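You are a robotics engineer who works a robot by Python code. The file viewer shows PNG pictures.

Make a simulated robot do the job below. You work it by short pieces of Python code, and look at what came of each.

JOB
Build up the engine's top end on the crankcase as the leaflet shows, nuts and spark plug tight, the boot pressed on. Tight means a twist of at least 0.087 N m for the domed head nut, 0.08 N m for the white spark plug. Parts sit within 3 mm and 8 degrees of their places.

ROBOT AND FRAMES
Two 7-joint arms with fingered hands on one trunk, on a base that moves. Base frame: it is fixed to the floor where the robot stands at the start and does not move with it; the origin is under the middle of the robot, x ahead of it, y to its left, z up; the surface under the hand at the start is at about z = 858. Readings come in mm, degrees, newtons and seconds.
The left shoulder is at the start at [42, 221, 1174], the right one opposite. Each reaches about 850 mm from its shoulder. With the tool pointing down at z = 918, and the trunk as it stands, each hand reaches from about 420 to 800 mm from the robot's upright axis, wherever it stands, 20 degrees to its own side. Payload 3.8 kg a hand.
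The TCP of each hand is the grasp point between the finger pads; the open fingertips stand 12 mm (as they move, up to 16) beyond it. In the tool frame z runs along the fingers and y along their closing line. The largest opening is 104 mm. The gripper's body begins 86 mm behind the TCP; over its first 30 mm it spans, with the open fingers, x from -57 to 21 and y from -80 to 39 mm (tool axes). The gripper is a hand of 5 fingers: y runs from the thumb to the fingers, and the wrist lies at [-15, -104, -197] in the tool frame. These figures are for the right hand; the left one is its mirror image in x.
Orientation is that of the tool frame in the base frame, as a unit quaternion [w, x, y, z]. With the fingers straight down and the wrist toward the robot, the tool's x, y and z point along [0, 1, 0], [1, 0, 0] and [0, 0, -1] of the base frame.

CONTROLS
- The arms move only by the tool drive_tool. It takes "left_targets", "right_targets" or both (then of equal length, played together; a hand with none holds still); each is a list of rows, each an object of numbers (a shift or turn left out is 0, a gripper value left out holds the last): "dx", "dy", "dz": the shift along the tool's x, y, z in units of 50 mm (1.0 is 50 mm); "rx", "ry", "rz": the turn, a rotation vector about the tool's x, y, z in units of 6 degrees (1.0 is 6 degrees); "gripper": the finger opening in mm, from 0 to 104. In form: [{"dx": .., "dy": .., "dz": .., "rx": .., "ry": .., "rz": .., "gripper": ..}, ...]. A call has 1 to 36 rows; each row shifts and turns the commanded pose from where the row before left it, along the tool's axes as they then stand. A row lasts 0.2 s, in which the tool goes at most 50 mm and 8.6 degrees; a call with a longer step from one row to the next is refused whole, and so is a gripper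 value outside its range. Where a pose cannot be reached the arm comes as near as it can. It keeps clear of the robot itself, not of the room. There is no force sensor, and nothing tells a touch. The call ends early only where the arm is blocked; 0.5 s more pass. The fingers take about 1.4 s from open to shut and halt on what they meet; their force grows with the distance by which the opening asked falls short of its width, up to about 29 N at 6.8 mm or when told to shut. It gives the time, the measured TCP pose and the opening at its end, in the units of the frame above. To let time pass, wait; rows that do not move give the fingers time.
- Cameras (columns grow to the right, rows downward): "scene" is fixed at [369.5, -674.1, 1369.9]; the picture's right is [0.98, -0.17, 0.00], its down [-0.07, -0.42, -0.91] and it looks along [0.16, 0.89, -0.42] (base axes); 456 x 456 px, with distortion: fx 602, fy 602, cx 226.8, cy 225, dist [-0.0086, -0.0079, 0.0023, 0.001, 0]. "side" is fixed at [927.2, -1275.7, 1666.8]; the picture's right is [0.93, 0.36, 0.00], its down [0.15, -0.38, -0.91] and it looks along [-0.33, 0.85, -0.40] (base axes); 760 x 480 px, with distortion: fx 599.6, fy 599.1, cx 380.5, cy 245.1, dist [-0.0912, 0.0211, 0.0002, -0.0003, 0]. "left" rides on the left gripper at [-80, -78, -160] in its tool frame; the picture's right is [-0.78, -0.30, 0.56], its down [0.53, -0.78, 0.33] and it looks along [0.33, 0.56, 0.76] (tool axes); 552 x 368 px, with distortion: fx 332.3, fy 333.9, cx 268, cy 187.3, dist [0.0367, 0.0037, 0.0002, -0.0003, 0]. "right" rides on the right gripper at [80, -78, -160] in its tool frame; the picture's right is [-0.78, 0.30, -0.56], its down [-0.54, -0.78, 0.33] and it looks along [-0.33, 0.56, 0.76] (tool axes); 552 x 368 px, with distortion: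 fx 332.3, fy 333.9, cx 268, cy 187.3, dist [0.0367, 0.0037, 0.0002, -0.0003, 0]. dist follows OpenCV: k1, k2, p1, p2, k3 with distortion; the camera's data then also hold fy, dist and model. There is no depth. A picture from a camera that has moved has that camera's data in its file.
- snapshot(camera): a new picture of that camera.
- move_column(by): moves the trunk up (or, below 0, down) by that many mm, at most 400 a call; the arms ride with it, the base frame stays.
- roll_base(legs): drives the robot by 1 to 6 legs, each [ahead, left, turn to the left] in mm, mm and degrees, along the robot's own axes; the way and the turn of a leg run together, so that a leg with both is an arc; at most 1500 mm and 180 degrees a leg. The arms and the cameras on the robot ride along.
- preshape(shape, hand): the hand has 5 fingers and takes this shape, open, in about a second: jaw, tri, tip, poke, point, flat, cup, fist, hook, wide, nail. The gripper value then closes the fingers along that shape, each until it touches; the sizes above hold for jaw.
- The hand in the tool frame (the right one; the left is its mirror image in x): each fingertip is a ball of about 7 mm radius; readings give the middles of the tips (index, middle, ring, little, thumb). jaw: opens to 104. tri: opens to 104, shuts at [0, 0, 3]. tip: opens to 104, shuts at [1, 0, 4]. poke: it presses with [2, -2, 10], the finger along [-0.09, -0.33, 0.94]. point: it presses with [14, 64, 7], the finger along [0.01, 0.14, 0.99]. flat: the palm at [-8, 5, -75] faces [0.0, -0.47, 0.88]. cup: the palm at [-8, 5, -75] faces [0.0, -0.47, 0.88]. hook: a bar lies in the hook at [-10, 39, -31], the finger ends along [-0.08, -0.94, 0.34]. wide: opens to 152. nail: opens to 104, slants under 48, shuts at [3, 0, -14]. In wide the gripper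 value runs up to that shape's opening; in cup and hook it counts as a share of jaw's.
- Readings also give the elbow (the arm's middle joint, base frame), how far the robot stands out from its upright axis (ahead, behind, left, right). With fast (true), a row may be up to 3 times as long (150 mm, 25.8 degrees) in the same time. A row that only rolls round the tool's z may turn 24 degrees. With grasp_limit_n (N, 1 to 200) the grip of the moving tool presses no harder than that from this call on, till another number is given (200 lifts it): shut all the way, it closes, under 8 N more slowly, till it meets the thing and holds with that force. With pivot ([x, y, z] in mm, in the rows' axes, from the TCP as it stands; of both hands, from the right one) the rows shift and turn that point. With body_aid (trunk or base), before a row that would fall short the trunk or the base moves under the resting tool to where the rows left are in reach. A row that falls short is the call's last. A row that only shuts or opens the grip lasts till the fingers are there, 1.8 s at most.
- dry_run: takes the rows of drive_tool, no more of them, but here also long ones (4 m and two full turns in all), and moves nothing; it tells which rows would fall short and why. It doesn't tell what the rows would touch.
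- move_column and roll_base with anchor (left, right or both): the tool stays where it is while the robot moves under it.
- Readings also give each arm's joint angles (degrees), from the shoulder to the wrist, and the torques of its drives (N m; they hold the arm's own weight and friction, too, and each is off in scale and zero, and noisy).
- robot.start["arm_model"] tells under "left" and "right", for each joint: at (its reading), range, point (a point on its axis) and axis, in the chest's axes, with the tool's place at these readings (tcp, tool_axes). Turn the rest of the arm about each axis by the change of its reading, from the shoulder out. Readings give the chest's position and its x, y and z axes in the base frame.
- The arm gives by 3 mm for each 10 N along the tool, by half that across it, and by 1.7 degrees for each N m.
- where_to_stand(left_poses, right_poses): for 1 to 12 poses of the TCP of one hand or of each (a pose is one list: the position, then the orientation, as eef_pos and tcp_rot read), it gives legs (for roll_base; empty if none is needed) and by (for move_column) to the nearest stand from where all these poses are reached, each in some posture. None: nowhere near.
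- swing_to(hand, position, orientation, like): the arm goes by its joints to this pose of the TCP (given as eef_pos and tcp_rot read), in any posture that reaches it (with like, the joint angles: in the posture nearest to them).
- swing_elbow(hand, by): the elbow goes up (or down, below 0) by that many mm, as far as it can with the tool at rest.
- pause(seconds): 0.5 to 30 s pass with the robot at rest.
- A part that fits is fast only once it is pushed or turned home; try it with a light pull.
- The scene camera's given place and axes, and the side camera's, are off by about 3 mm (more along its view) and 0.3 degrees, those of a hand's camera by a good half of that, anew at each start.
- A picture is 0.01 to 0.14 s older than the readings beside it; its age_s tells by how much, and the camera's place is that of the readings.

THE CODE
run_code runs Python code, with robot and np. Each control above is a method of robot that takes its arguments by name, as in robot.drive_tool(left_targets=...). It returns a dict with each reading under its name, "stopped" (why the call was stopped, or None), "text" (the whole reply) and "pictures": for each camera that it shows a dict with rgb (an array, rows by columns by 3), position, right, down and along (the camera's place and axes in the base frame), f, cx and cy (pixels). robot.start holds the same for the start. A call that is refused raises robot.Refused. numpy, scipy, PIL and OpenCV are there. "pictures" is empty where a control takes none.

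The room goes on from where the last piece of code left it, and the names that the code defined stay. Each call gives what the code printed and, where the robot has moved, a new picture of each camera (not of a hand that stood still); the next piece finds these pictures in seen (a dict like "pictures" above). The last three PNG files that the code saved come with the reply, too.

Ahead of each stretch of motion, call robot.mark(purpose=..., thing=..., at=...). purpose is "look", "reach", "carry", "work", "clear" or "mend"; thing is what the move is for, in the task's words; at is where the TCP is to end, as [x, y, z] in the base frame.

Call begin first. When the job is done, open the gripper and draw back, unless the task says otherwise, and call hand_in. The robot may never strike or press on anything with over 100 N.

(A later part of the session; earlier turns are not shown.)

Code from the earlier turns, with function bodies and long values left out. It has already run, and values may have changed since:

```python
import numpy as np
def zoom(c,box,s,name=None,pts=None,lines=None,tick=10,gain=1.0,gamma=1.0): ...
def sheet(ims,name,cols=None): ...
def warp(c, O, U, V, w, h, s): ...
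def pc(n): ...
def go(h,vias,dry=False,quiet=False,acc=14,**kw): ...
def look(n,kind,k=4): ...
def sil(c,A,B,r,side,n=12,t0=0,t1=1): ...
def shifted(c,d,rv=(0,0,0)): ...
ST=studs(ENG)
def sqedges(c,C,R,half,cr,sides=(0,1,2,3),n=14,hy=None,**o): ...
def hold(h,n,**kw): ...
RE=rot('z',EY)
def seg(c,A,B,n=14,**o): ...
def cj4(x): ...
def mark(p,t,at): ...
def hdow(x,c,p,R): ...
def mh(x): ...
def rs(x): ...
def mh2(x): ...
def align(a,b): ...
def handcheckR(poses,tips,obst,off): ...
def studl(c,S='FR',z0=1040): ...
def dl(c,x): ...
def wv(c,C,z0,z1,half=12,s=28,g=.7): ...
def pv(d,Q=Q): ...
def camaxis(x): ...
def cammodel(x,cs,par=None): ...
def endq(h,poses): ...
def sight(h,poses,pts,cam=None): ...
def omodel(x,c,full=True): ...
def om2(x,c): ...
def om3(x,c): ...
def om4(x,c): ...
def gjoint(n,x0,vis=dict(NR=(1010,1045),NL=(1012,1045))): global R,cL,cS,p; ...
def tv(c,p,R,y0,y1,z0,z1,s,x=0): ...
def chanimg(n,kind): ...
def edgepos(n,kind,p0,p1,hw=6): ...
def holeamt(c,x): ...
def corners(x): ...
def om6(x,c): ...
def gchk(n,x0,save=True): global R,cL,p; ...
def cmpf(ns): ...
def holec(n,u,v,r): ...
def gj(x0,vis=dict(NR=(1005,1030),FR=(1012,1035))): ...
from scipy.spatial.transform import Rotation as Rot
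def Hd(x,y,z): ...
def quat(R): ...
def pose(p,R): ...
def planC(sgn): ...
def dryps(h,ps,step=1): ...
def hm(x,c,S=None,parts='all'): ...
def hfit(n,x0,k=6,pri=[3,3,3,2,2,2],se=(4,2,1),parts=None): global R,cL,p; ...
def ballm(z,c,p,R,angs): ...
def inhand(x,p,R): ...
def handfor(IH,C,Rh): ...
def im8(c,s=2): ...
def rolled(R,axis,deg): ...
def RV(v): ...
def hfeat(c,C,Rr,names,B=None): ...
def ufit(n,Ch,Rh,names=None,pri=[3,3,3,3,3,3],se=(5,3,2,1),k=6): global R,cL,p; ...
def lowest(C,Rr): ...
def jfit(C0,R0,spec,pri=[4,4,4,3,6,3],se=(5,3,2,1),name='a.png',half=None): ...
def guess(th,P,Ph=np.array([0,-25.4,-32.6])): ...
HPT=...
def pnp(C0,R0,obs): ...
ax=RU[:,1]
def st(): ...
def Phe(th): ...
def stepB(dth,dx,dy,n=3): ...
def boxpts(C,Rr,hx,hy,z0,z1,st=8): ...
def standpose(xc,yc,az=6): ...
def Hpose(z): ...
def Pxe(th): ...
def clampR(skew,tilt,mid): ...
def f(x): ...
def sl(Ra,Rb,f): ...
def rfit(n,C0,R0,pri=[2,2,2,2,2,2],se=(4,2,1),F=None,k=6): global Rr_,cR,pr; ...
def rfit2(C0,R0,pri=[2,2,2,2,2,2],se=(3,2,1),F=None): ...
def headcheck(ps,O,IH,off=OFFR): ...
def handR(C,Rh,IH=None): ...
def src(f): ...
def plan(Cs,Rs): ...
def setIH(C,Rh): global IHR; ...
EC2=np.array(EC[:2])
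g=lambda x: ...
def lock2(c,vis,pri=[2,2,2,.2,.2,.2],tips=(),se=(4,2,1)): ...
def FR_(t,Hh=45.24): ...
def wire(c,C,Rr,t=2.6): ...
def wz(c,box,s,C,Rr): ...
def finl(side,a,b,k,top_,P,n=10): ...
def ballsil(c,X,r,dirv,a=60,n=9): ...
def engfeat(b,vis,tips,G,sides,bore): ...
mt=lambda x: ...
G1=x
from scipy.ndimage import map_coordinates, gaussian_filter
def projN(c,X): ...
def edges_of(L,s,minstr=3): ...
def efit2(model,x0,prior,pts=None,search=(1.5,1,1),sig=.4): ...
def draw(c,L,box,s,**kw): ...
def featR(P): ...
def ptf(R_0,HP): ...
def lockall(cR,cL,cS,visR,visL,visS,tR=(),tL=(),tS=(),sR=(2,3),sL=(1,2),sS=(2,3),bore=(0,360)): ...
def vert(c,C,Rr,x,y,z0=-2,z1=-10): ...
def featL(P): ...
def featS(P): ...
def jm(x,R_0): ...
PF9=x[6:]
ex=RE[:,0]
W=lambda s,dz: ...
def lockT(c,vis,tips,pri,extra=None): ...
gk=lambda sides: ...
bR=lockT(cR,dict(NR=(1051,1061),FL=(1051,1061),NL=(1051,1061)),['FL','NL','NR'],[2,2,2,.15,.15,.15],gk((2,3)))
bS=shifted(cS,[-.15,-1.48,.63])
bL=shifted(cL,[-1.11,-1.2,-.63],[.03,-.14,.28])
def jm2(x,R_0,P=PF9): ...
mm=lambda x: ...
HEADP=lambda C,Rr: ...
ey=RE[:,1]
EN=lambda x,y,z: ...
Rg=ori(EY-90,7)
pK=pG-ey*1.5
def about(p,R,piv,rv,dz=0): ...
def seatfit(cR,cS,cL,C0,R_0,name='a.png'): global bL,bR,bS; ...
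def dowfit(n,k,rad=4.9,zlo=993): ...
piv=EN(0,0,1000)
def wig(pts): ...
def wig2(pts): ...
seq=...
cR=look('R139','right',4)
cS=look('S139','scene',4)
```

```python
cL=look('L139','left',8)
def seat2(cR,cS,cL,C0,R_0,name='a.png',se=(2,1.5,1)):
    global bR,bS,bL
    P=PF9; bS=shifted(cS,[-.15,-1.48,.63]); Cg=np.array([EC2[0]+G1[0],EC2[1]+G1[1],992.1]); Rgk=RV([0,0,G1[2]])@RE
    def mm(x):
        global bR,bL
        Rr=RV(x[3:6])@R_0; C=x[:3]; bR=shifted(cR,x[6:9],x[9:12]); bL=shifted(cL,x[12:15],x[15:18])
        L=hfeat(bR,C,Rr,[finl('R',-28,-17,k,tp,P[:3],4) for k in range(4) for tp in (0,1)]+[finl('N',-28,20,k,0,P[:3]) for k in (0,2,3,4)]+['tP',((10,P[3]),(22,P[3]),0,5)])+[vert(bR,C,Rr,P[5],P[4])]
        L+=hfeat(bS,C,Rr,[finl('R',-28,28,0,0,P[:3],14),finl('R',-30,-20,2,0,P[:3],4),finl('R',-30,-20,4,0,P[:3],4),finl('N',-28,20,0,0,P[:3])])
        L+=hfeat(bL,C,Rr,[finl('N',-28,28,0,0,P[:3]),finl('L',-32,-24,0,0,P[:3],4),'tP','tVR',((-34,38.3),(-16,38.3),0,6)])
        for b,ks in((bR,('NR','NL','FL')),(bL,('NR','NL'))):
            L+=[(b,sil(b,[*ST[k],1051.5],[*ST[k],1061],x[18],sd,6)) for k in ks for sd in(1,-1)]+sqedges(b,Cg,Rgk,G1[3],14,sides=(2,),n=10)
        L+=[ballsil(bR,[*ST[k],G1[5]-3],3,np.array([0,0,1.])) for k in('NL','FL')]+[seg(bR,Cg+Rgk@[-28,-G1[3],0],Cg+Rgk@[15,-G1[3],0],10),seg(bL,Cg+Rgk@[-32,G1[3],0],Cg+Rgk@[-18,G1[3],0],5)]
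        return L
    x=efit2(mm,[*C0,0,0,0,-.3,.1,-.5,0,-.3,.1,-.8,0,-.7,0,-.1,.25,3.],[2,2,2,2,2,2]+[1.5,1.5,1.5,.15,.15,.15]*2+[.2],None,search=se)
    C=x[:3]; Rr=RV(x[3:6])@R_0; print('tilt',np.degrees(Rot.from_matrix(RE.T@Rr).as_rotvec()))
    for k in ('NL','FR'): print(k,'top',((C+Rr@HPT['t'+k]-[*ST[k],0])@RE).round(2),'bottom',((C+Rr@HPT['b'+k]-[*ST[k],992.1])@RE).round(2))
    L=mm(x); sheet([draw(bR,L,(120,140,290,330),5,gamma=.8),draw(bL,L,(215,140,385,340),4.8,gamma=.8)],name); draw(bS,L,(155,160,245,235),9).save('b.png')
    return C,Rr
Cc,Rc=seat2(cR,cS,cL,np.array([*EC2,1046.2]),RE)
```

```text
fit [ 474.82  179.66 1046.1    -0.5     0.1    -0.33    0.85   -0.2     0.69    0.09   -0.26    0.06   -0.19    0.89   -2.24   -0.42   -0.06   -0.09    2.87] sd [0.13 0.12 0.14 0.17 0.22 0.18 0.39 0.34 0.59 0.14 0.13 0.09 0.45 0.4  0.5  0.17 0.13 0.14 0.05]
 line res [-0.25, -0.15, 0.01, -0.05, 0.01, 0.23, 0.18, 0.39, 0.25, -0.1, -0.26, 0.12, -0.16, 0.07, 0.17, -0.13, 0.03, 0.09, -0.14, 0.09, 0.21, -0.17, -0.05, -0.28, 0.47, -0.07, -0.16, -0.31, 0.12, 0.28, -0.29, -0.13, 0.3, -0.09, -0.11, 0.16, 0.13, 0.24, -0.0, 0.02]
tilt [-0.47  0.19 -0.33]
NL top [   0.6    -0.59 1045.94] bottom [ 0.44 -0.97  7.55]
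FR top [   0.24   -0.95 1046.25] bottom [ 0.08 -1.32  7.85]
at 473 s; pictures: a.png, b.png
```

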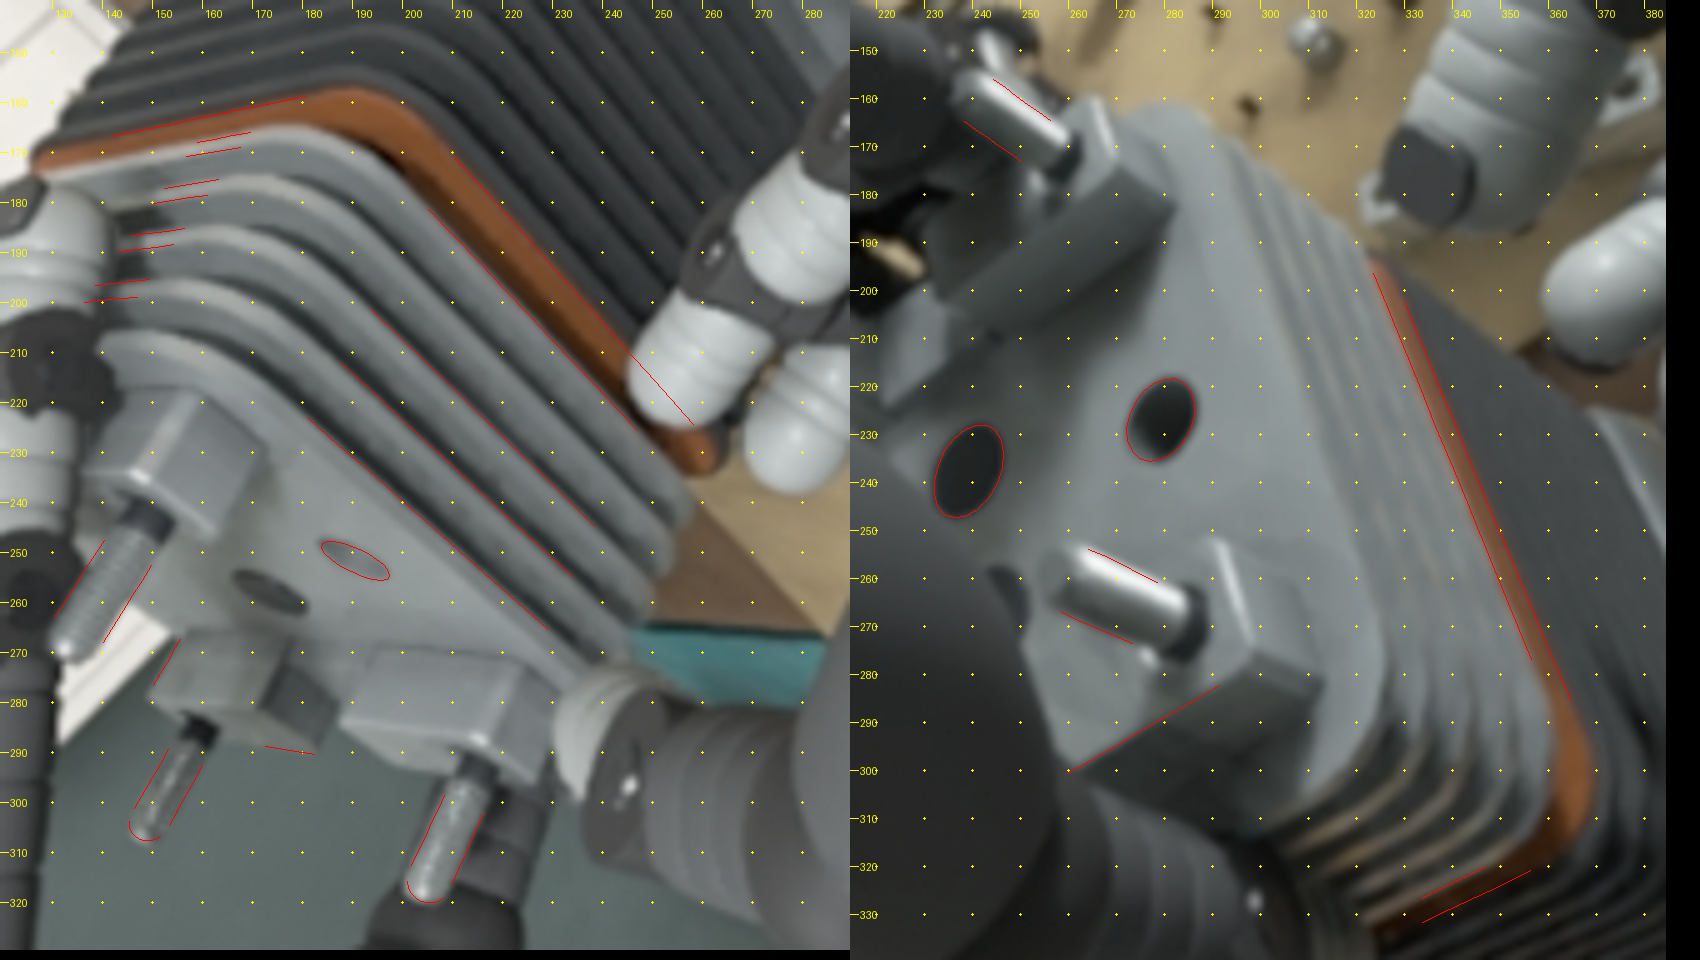

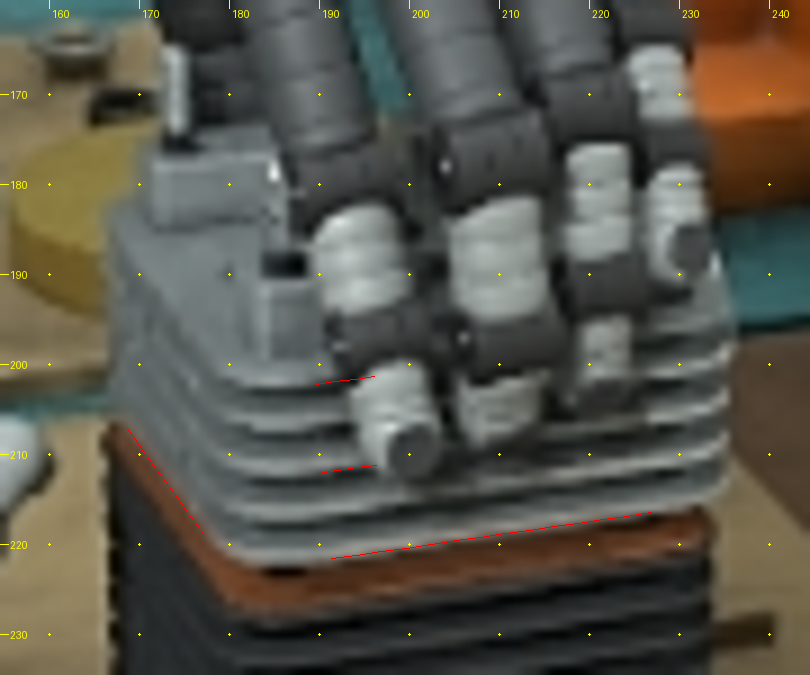

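```python
seq=wig2([(0,-1.2,-2.5,-3.5,0,6),(.5,-.4,-2.2,-4,1.5,6.5),(.6,.2,-2,-4,-1,6.5),(.6,.2,-2,-4,1,5),(.6,.2,-2,-4,0,1.5)])
for s_ in seq: s_['v']=1.3
r=go('left',seq,acc=4)
cR=look('R140','right',6); cS=look('S140','scene',6); cL=look('L140','left',6)
Cc,Rc=seat2(cR,cS,cL,Cc,Rc)
```

```text
left t 475.4 cmd [ 459.78  175.88 1016.72] read-cmd [2.22 1.02 3.48] rot [-0.06  0.15  0.51] ypr [-79.25  -9.01   3.88] w 87.3 stop None
   q [49.7, 36.2, -28.5, 111.9, 81.3, -84.3, -28.6] tq [10.08, 1.51, 3.3, 2.78, 0.54, 0.56, -0.15] chest [3.0, 106.4, 1181.1]
   tips [[-6.0, 51.1, 4.9], [10.7, 49.5, 4.1], [26.8, 49.9, 0.7], [43.4, 55.2, -17.6], [0.1, -50.0, 3.2]]
fit [ 476.48  179.94 1044.63   -0.56    0.63   -1.01    0.83    0.22    0.28    0.12   -0.23    0.01   -0.51    0.15   -0.5     0.19   -0.18    0.21    2.96] sd [0.19 0.18 0.17 0.18 0.26 0.28 0.43 0.4  0.69 0.17 0.15 0.1  0.49 0.4  0.67 0.16 0.14 0.12 0.05]
 line res [-0.12, -0.11, 0.18, -0.04, -0.05, 0.11, 0.36, 0.04, None, 0.28, -0.15, -0.04, -0.12, 0.1, 0.49, -0.2, -0.03, -0.14, 0.74, -0.2, 0.08, 0.15, -0.06, 0.07, -0.58, 0.1, 0.2, -0.22, -0.12, 0.27, 0.5, -0.15, 0.17, 0.21, -0.1, -0.2, -0.34, 0.05, -0.08, -0.25]
tilt [-0.9   0.91 -1.34]
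NL top [   2.84   -0.08 1044.62] bottom [ 2.09 -0.8   6.24]
FR top [   1.36   -1.52 1044.63] bottom [ 0.62 -2.23  6.24]
at 475 s; pictures: scene, side, a.png, b.png
```

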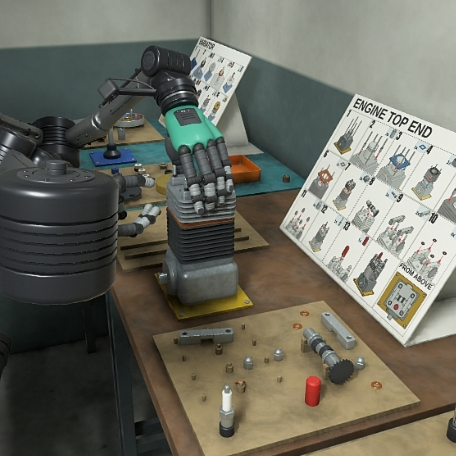

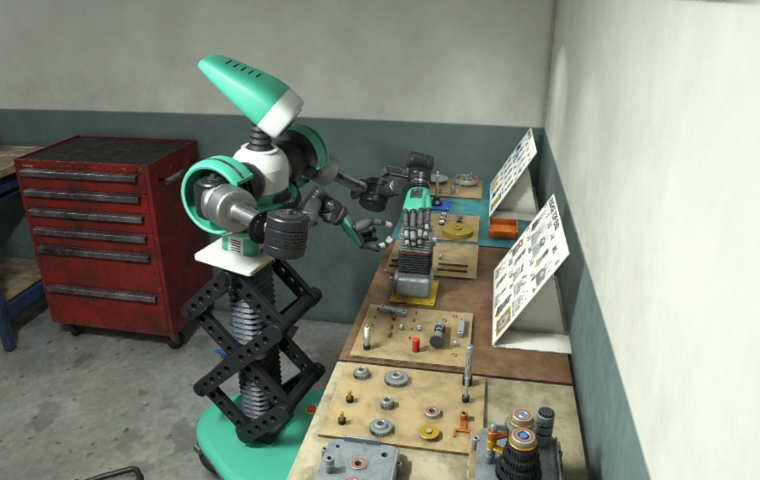

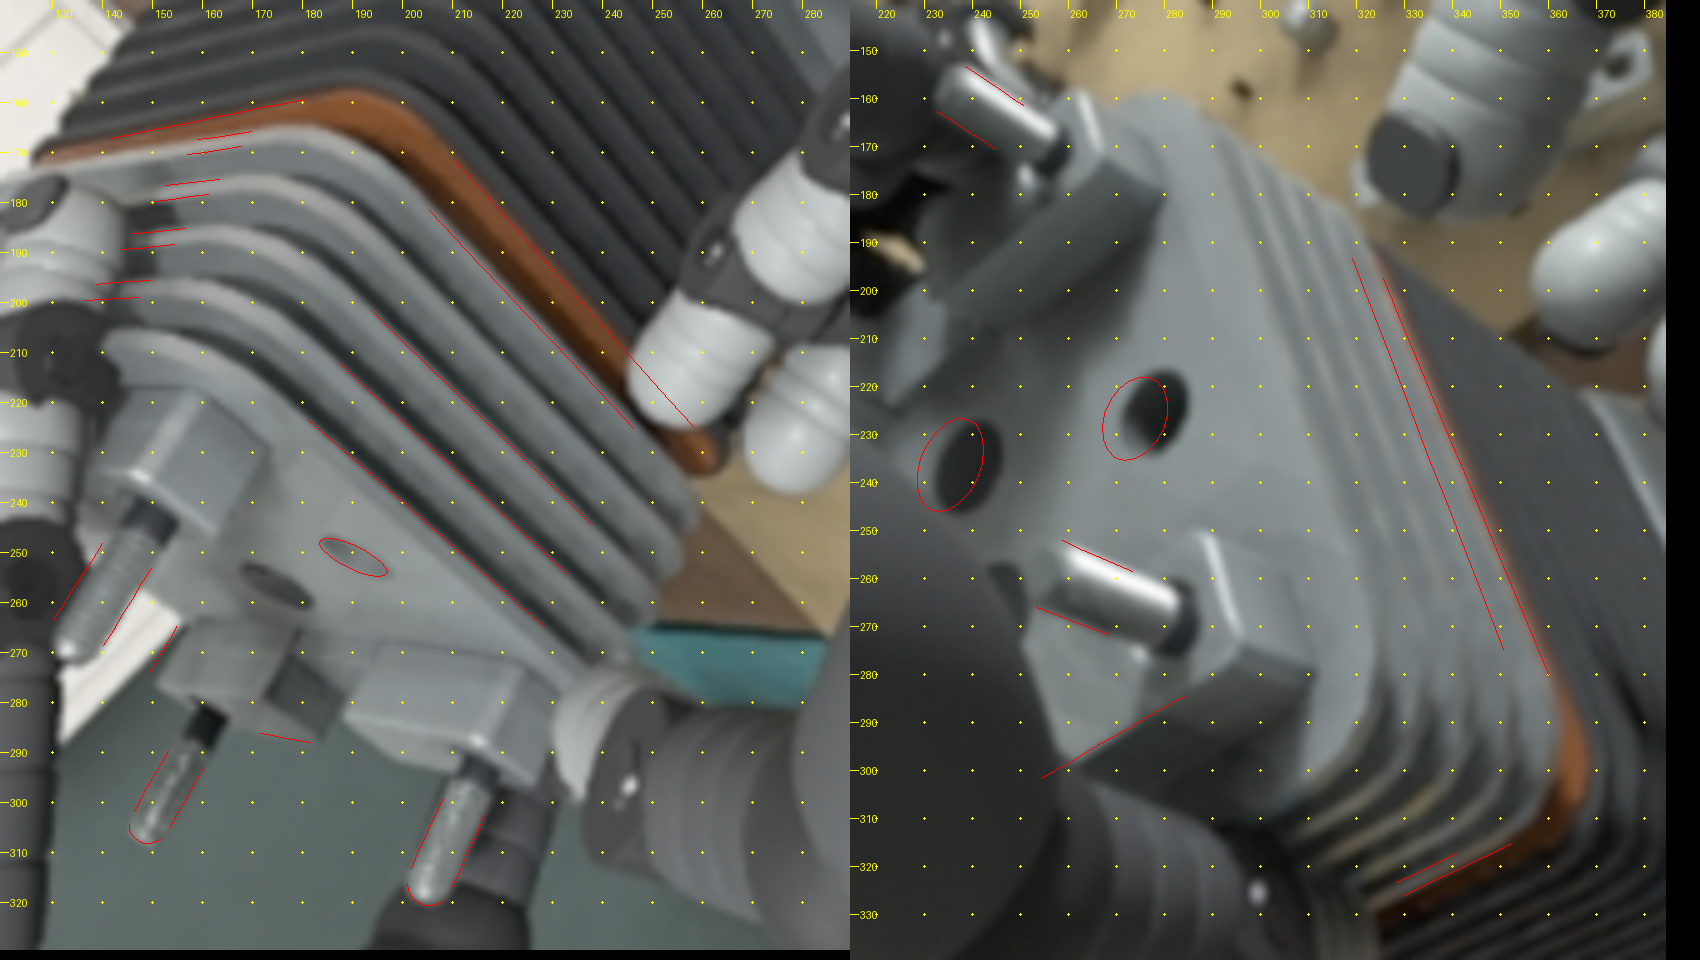

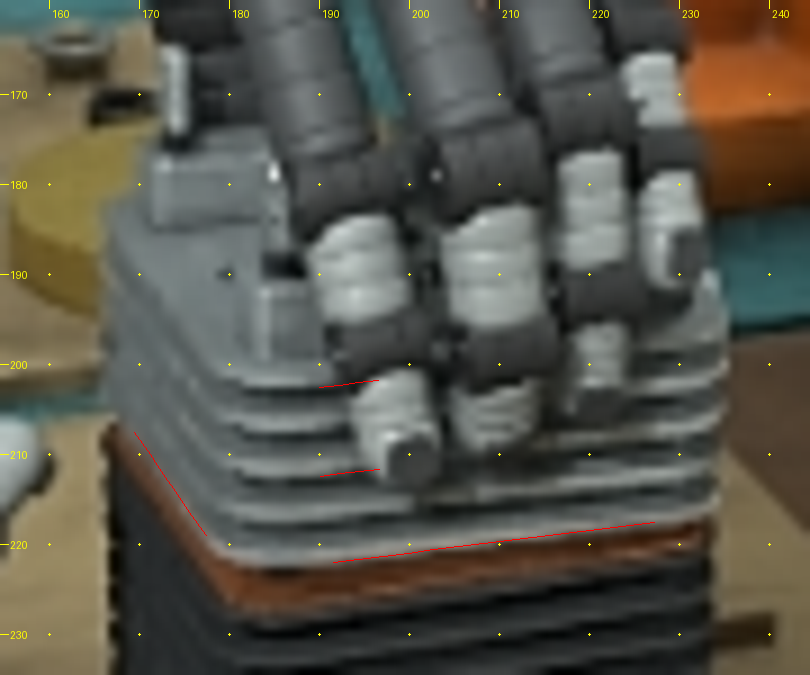

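```python
seq=wig2([(.8,0,-1.3,-3.2,0,4.5),(1.2,-.3,-1.3,-3.2,6,4.5),(1.8,-.8,-1.3,-3.2,-6,4.5),(2.4,-1.3,-1.3,-3.2,6,4),(3,-1.6,-1.3,-3.2,-6,4),(2,-.8,-1.3,-3.2,0,2)])
for s_ in seq: s_['w']=2.2
r=go('left',seq,acc=4)
cR=look('R141','right',4); cS=look('S141','scene',4)
sheet([zoom(cR,(90,80,330,360),3.3,gamma=.8),zoom(cS,(140,135,250,250),8)],'a.png')
```

```text
left t 481.1 cmd [ 461.58  175.01 1017.41] read-cmd [0.62 1.79 3.29] rot [-0.13  0.43  0.44] ypr [-79.15  -8.33   2.79] w 87.7 stop None
   q [50.6, 35.8, -29.1, 110.9, 81.7, -85.0, -28.0] tq [11.76, 1.76, 4.44, 2.52, 0.42, 1.04, -0.24] chest [2.4, 107.6, 1180.6]
   tips [[-6.0, 51.1, 4.9], [11.0, 48.2, 4.5], [26.7, 49.0, 0.6], [43.4, 55.2, -17.6], [0.8, -50.2, 3.4]]
at 481 s; pictures: scene, side, a.png
```

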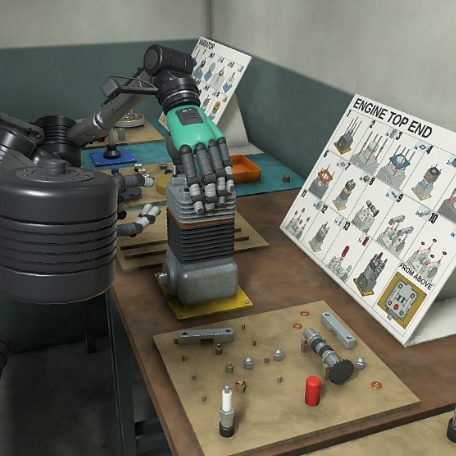

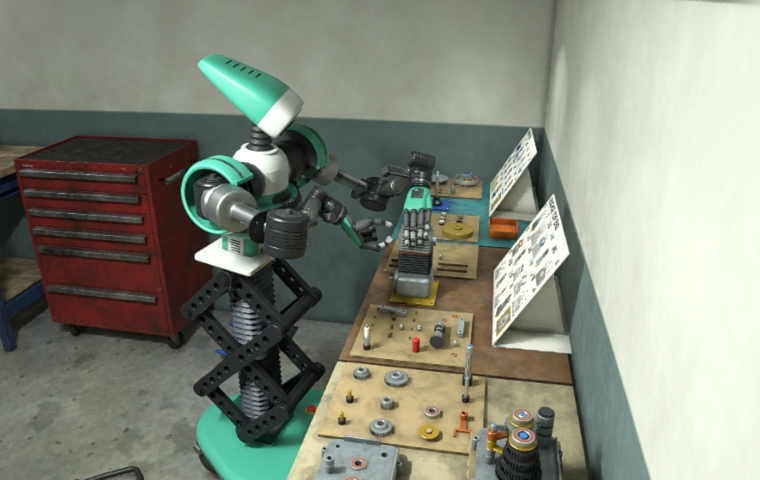

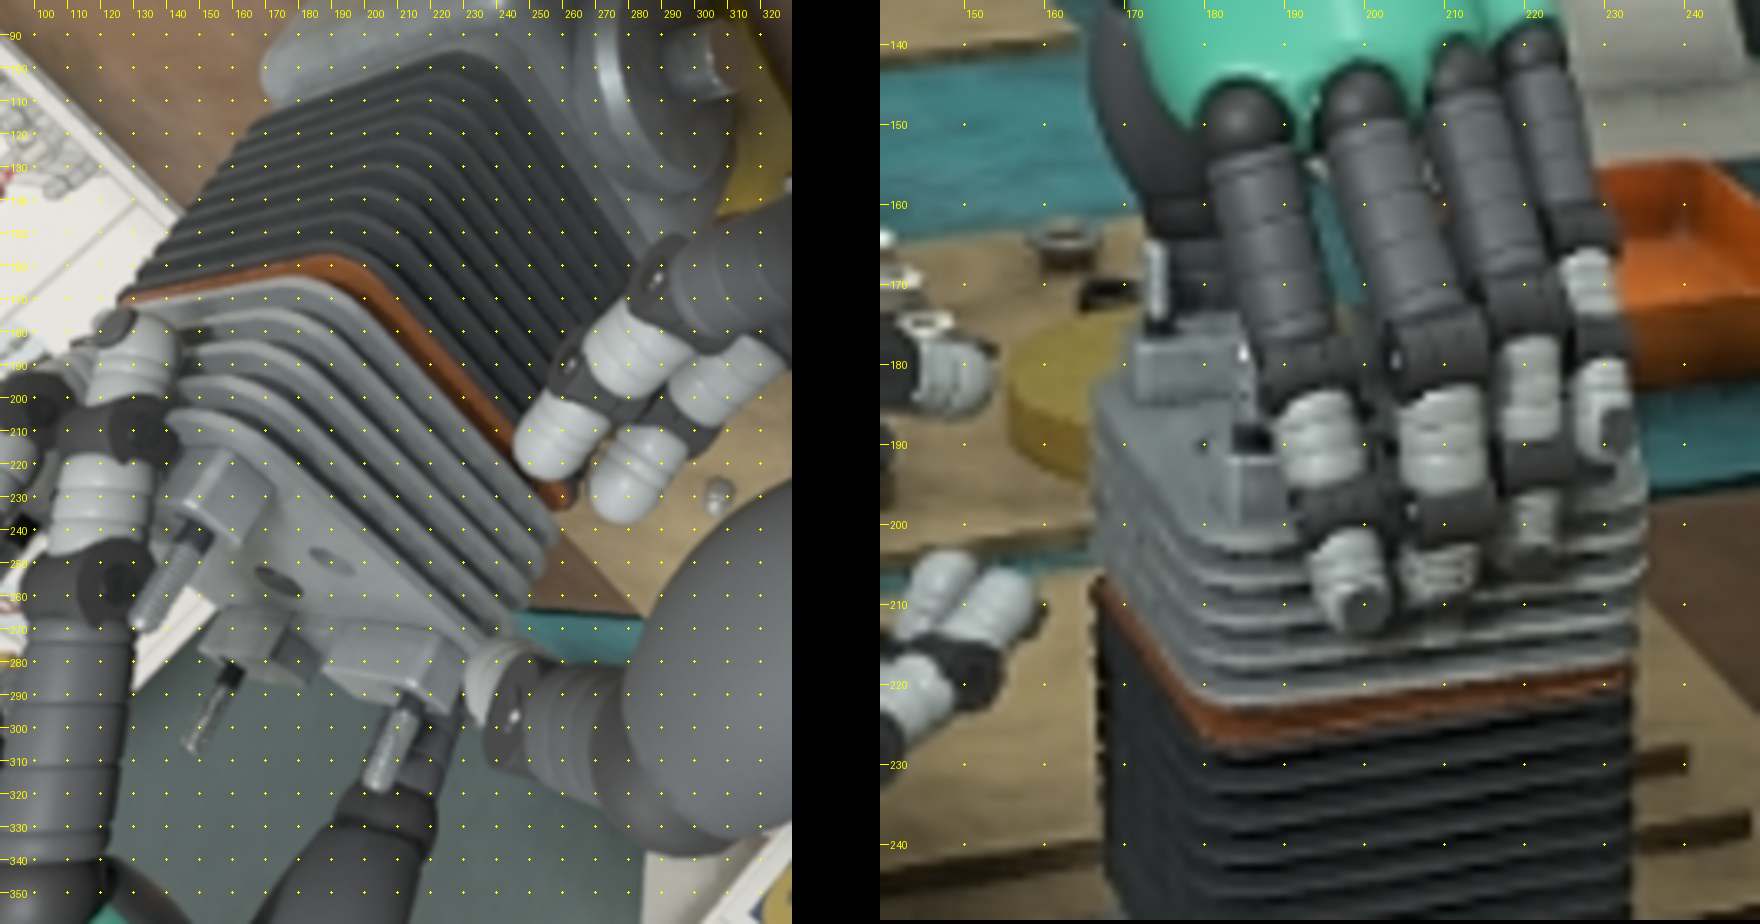

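```python
def strip(c,A,B,zg=991.2,zh=1000.5,n=12):
    # returns outward overhang of the head's lower edge against the gasket's edge along segment A-B (engine xy), at each sample
    A=np.array(A,float);B=np.array(B,float); t=(B-A)/np.linalg.norm(B-A); nrm=np.array([t[1],-t[0]]); nrm*=np.sign(nrm@A)
    im=c['rgb'].astype(float); ch=(im[...,0]-im[...,2]); res=[]
    d=np.arange(-14,8,.1); prof=[]
    for P in np.linspace(A,B,n):
        X=np.array([EN(*(P+nrm*s),zg) for s in d[[0,-1]]]); 
        X=np.linspace(X[0],X[1],len(d)); U=projN(c,X[::20]); u=np.interp(d,d[::20],U[:,0]); v=np.interp(d,d[::20],U[:,1])
        prof.append(map_coordinates(ch,[v,u],order=3))
    pr_=np.mean(prof,0); j=pr_.argmax(); lo=np.median(pr_[:30]); hi=np.median(pr_[-20:])
    return d,pr_
import matplotlib; matplotlib.use('Agg'); import matplotlib.pyplot as plt
cL=look('L141','left',8)
fig,ax=plt.subplots(1,3,figsize=(18,6))
for n in ['L134','L135','L139','L140','L141']:
    for a,(A,B) in zip(ax,[((-44,15),(-44,30)),((-44,-30),(-44,-15)),((-34,44),(-24,44))]):
        d,p_=strip(pc(n),A,B); a.plot(d,p_,label=n); a.grid(True)
ax[0].legend(); plt.tight_layout(); plt.savefig('a.png',dpi=90); plt.close()
print([((pc(n)['position']-EN(0,0,0))@RE).round() for n in ['L134','L135','L139','L140','L141']])
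```

```text
Traceback (most recent call last):
  File "code287", line 13, in <module>
    import matplotlib; matplotlib.use('Agg'); import matplotlib.pyplot as plt
    ^^^^^^^^^^^^^^^^^
ModuleNotFoundError: No module named 'matplotlib'
at 481 s; pictures: none, as the robot has not moved
```

```python
cL=look('L141','left',8)
def overhang(c,A,B,zg=991.2,zh=1000.5):
    d,p_=strip(c,A,B); j=p_.argmax(); lo=np.median(p_[:40]); hi=np.median(p_[-20:])
    w=(p_[j-35 if j>35 else 0:j+35]-(lo+hi)/2).clip(0); dd=d[j-35 if j>35 else 0:j+35]
    a=d[:j][p_[:j]<(p_[j]+lo)/2][-1]; b=d[j:][p_[j:]<(p_[j]+hi)/2][0]
    A=np.array(A,float);B=np.array(B,float); t=(B-A)/np.linalg.norm(B-A); nrm=np.array([t[1],-t[0]]); nrm*=np.sign(nrm@A)
    cam=(c['position']-EN(0,0,0))@RE; out=cam[:2]@nrm-44
    ah=a+(out-a)*(zh-zg)/(cam[2]-zg)
    return np.array([ah-b,b-a,w.sum()*.1,p_[j]]).round(2)
for n in ['L134','L135','L139','L140','L141']:
    print(n,[overhang(pc(n),A,B).tolist() for A,B in [((-44,15),(-44,30)),((-44,-30),(-44,-15)),((-34,44),(-24,44))]])
sheet([warp(pc(n),EN(-55,55,996),ex,-ey,40,50,10) for n in ['L134','L135','L139','L140','L141']],'a.png',5)
```

```text
Traceback (most recent call last):
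  File "code288", line 12, in <module>
    print(n,[overhang(pc(n),A,B).tolist() for A,B in [((-44,15),(-44,30)),((-44,-30),(-44,-15)),((-34,44),(-24,44))]])
             ~~~~~~~~^^^^^^^^^^^
  File "code288", line 6, in overhang
    a=d[:j][p_[:j]<(p_[j]+lo)/2][-1]; b=d[j:][p_[j:]<(p_[j]+hi)/2][0]
                                        ~~~~~~~~~~~~~~~~~~~~~~~~~~^^^
IndexError: index 0 is out of bounds for axis 0 with size 0
at 481 s; pictures: none, as the robot has not moved
```

```python
def oh(c):
    o=[]
    for A,B in [((-44,15),(-44,30)),((-44,-30),(-44,-15)),((-34,44),(-26,44))]:
        try: o.append(overhang(c,A,B).tolist())
        except Exception: o.append(None)
    return o
for n in ['L134','L135','L139','L140','L141']: print(n,oh(pc(n)),((pc(n)['position']-EN(0,0,0))@RE).round())
sheet([warp(pc(n),EN(-55,55,996),ex,-ey,36,60,10) for n in ['L134','L135','L139','L140','L141']],'a.png',5)
```

```text
L134 [[0.7, 2.0, 27.11, 7.84], None, [0.44, 2.2, 51.0, 18.96]] [ -93.   93. 1165.]
L135 [[1.04, 2.2, 72.52, 28.72], [1.14, 2.1, 49.74, 24.99], [0.14, 3.2, 72.69, 22.28]] [-101.  101. 1160.]
L139 [[0.59, 2.7, 166.43, 57.41], [0.59, 2.7, 145.68, 59.4], [-0.16, 3.6, 82.09, 25.55]] [-100.  102. 1160.]
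L140 [[1.23, 2.1, 75.28, 29.54], [1.04, 2.3, 71.78, 32.25], [0.15, 3.2, 71.88, 23.69]] [-103.  101. 1158.]
L141 [[1.06, 2.1, 74.61, 29.38], [1.27, 1.9, 40.81, 27.28], [0.18, 3.0, 70.13, 22.3]] [-100.  100. 1162.]
Traceback (most recent call last):
  File "code289", line 9, in <module>
    sheet([warp(pc(n),EN(-55,55,996),ex,-ey,36,60,10) for n in ['L134','L135','L139','L140','L141']],'a.png',5)
    ~~~~~^^^^^^^^^^^^^^^^^^^^^^^^^^^^^^^^^^^^^^^^^^^^^^^^^^^^^^^^^^^^^^^^^^^^^^^^^^^^^^^^^^^^^^^^^^^^^^^^^^^^^^
TypeError: 'int' object is not subscriptable
at 481 s; pictures: none, as the robot has not moved
```

```python
seq=wig2([(2,-.5,-1.8,-4.2,0,3.8),(2.8,-.5,-1.8,-4.2,4,3.8),(3.6,-.5,-1.8,-4.2,-4,3.8),(4.4,-.5,-1.8,-4.2,4,3.8),(5,-.5,-1.8,-4.2,-4,3.5),(5,-.5,-1.8,-4.2,0,2.5)])
for s_ in seq: s_['w']=2.
r=go('left',seq,acc=4)
cR=look('R142','right',4); cS=look('S142','scene',4); cL=look('L142','left',8); print(oh(cL))
sheet([zoom(cR,(90,80,330,360),3.3,gamma=.8),zoom(cS,(140,135,250,250),8)],'a.png')
```

```text
left t 485.1 cmd [ 464.19  175.95 1017.66] read-cmd [0.31 2.25 2.54] rot [0.16 0.45 0.29] ypr [-79.46  -8.54   3.83] w 87.6 stop None
   q [50.4, 36.1, -29.0, 111.3, 81.4, -84.5, -28.8] tq [11.85, 2.03, 4.53, 2.07, 0.08, 1.47, -0.27] chest [2.0, 107.6, 1180.6]
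   tips [[-7.3, 52.0, 4.8], [10.8, 49.5, 4.5], [27.4, 49.6, 1.0], [43.4, 55.2, -17.6], [-0.2, -49.8, 2.4]]
[[0.87, 2.4, 129.12, 47.33], [0.77, 2.5, 108.17, 46.21], [0.12, 3.2, 83.94, 24.42]]
at 485 s; pictures: scene, side, a.png
```

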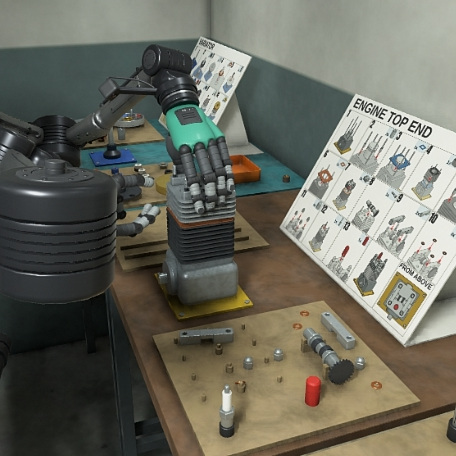

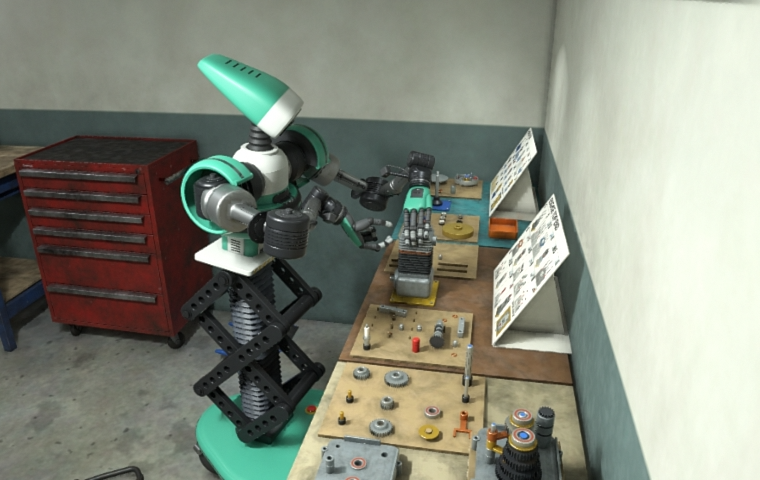

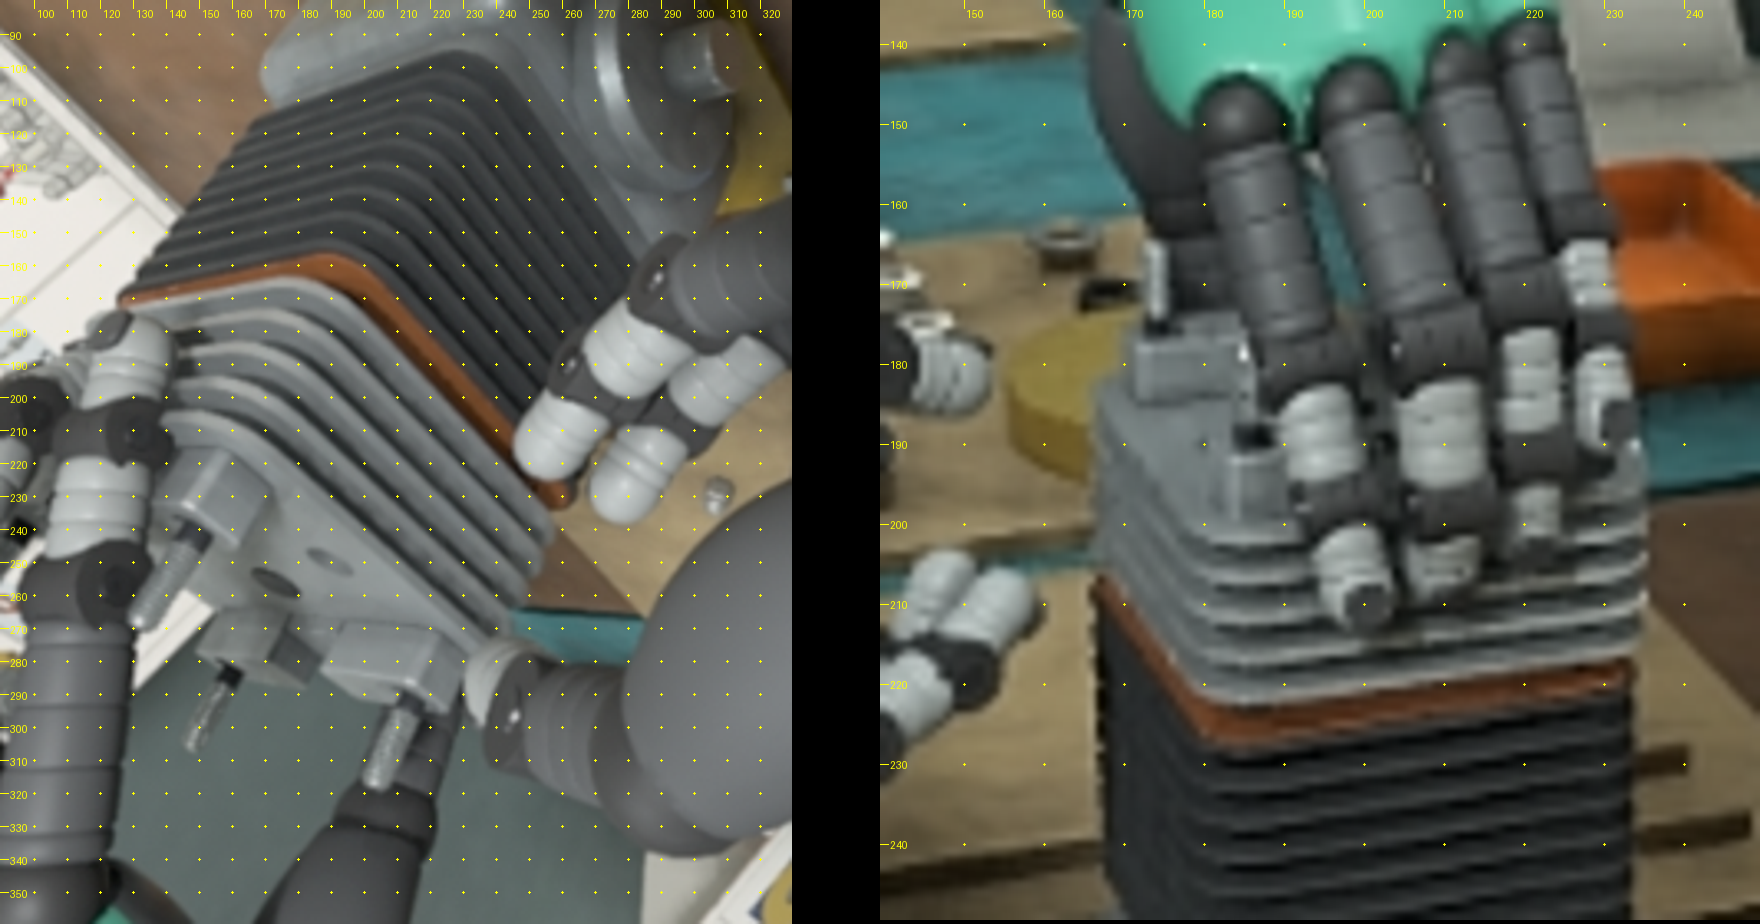

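```python
seq=wig2([(4,.6,-1.6,-4.2,-3,3.6),(4,1.6,-1.4,-4.2,3,3.6),(3.6,2.6,-1.2,-4.2,-3,3.6),(3.6,3.4,-1,-4.2,3,3.4),(3.6,3.4,-1,-4.2,0,2)])
for s_ in seq: s_['w']=1.8
r=go('left',seq,acc=4)
cR=look('R143','right',4); cS=look('S143','scene',4); cL=look('L143','left',8); print(oh(cL))
sheet([zoom(cR,(90,80,330,360),3.3,gamma=.8),zoom(cS,(140,135,250,250),8)],'a.png')
```

```text
left t 488.5 cmd [ 462.13  179.3  1017.13] read-cmd [1.87 0.3  0.47] rot [-0.17  0.35  0.39] ypr [-79.33  -8.09   3.86] w 88.6 stop None
   q [50.5, 36.5, -29.2, 111.5, 81.5, -84.7, -28.7] tq [12.47, 3.35, 5.62, 2.15, -0.22, 0.3, -0.32] chest [3.8, 106.4, 1180.5]
   tips [[-7.3, 52.0, 4.8], [11.0, 50.3, 3.4], [27.6, 51.6, 0.9], [43.4, 55.2, -17.6], [0.7, -49.1, 2.7]]
[[1.06, 2.2, 106.14, 41.1], [0.97, 2.3, 82.23, 40.4], [0.76, 2.5, 63.24, 19.7]]
at 489 s; pictures: scene, side, a.png
```

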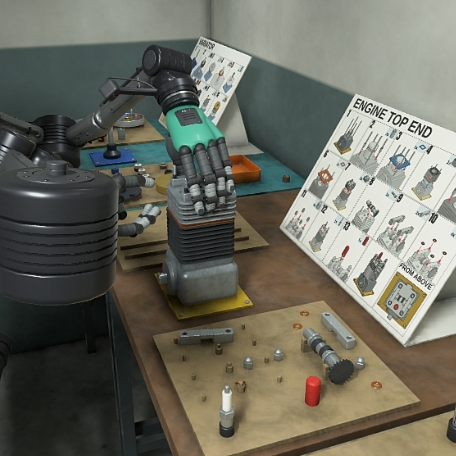

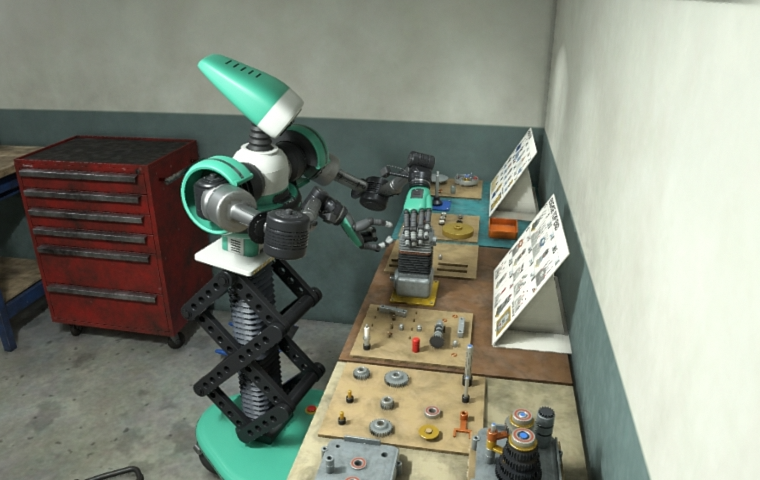

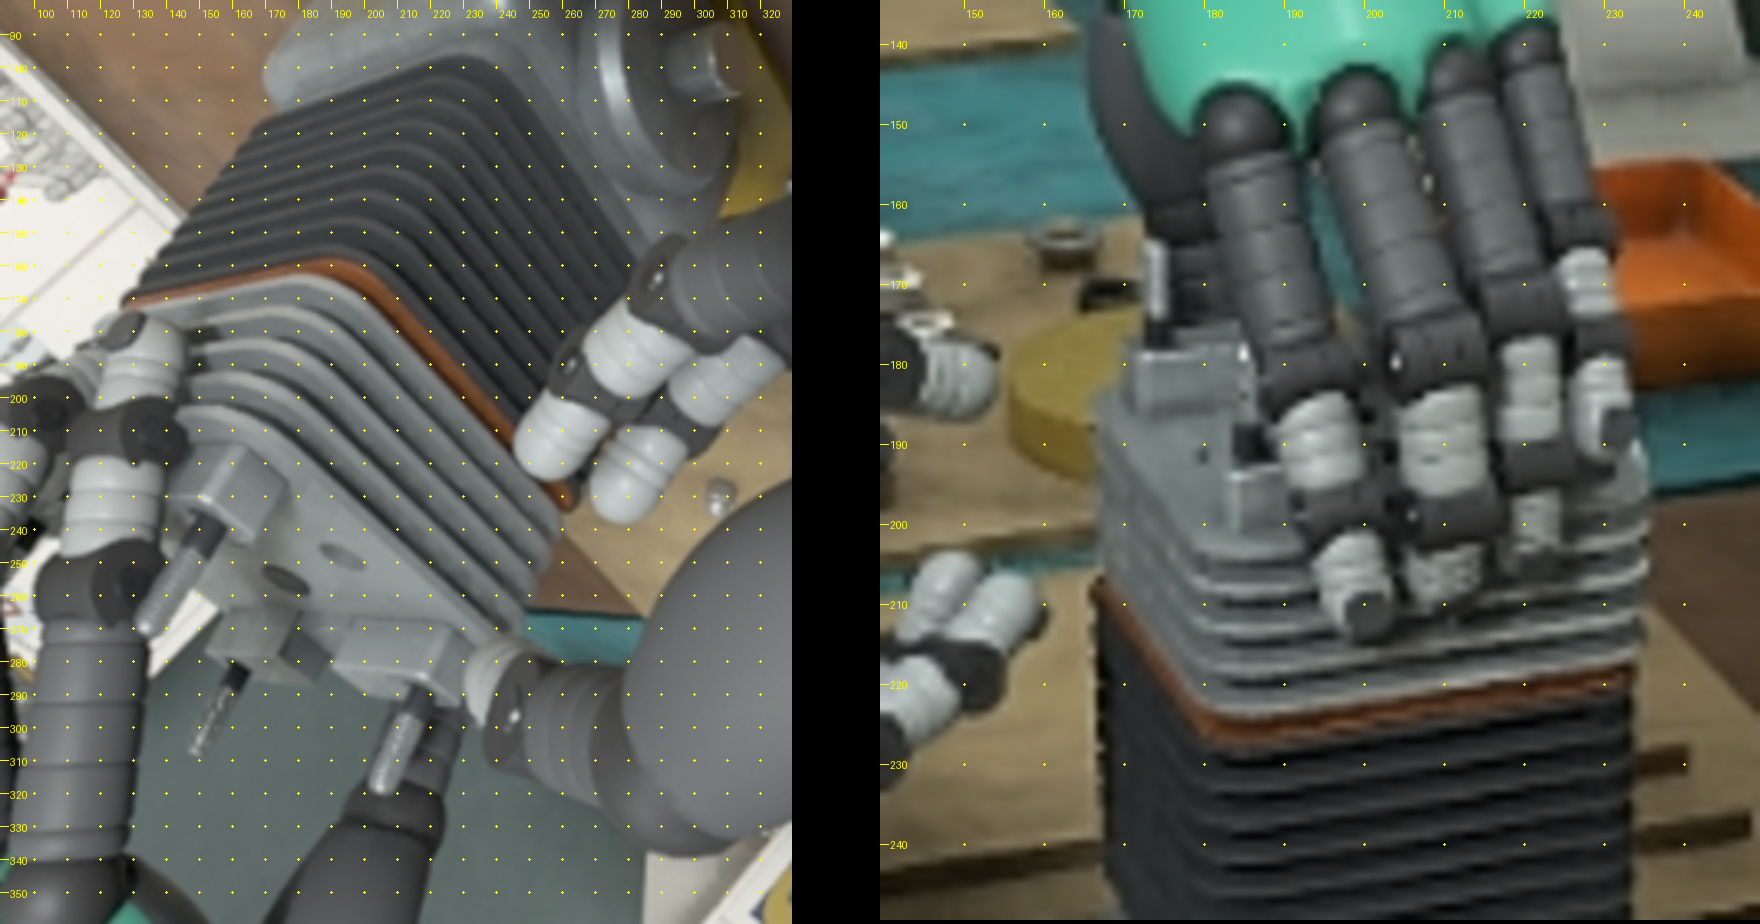

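```python
seq=wig2([(3,2,-1.4,-4.2,1.5,-1.5),(2.6,1.6,-1.5,-4.2,-1.5,-4.5),(2.6,1.6,-1.5,-4.2,0,-7.5)])
for s_ in seq: s_['v']=1.5
mark('work','cylinder head',seq[-1]['p'])
r=go('left',seq,acc=4)
cR=look('R144','right',4); cS=look('S144','scene',4)
sheet([zoom(cR,(90,80,330,360),3.3,gamma=.8),zoom(cS,(140,135,250,250),8)],'a.png')
```

```text
left t 490.7 cmd [ 461.45  177.48 1007.65] read-cmd [ 4.65  2.32 11.15] rot [ 0.78 -0.68  0.28] ypr [-79.64  -7.84   5.06] w 81.6 stop None
   q [50.6, 36.5, -29.4, 111.5, 80.6, -84.4, -29.3] tq [2.19, 2.88, -0.31, 1.06, 1.54, -1.54, 0.09] chest [1.4, 106.3, 1181.5]
   tips [[-6.8, 46.3, 5.2], [11.4, 46.2, 3.6], [27.1, 50.3, 0.5], [43.7, 56.7, -19.6], [-1.0, -46.5, 2.8]]
at 491 s; pictures: scene, left, side, a.png
```

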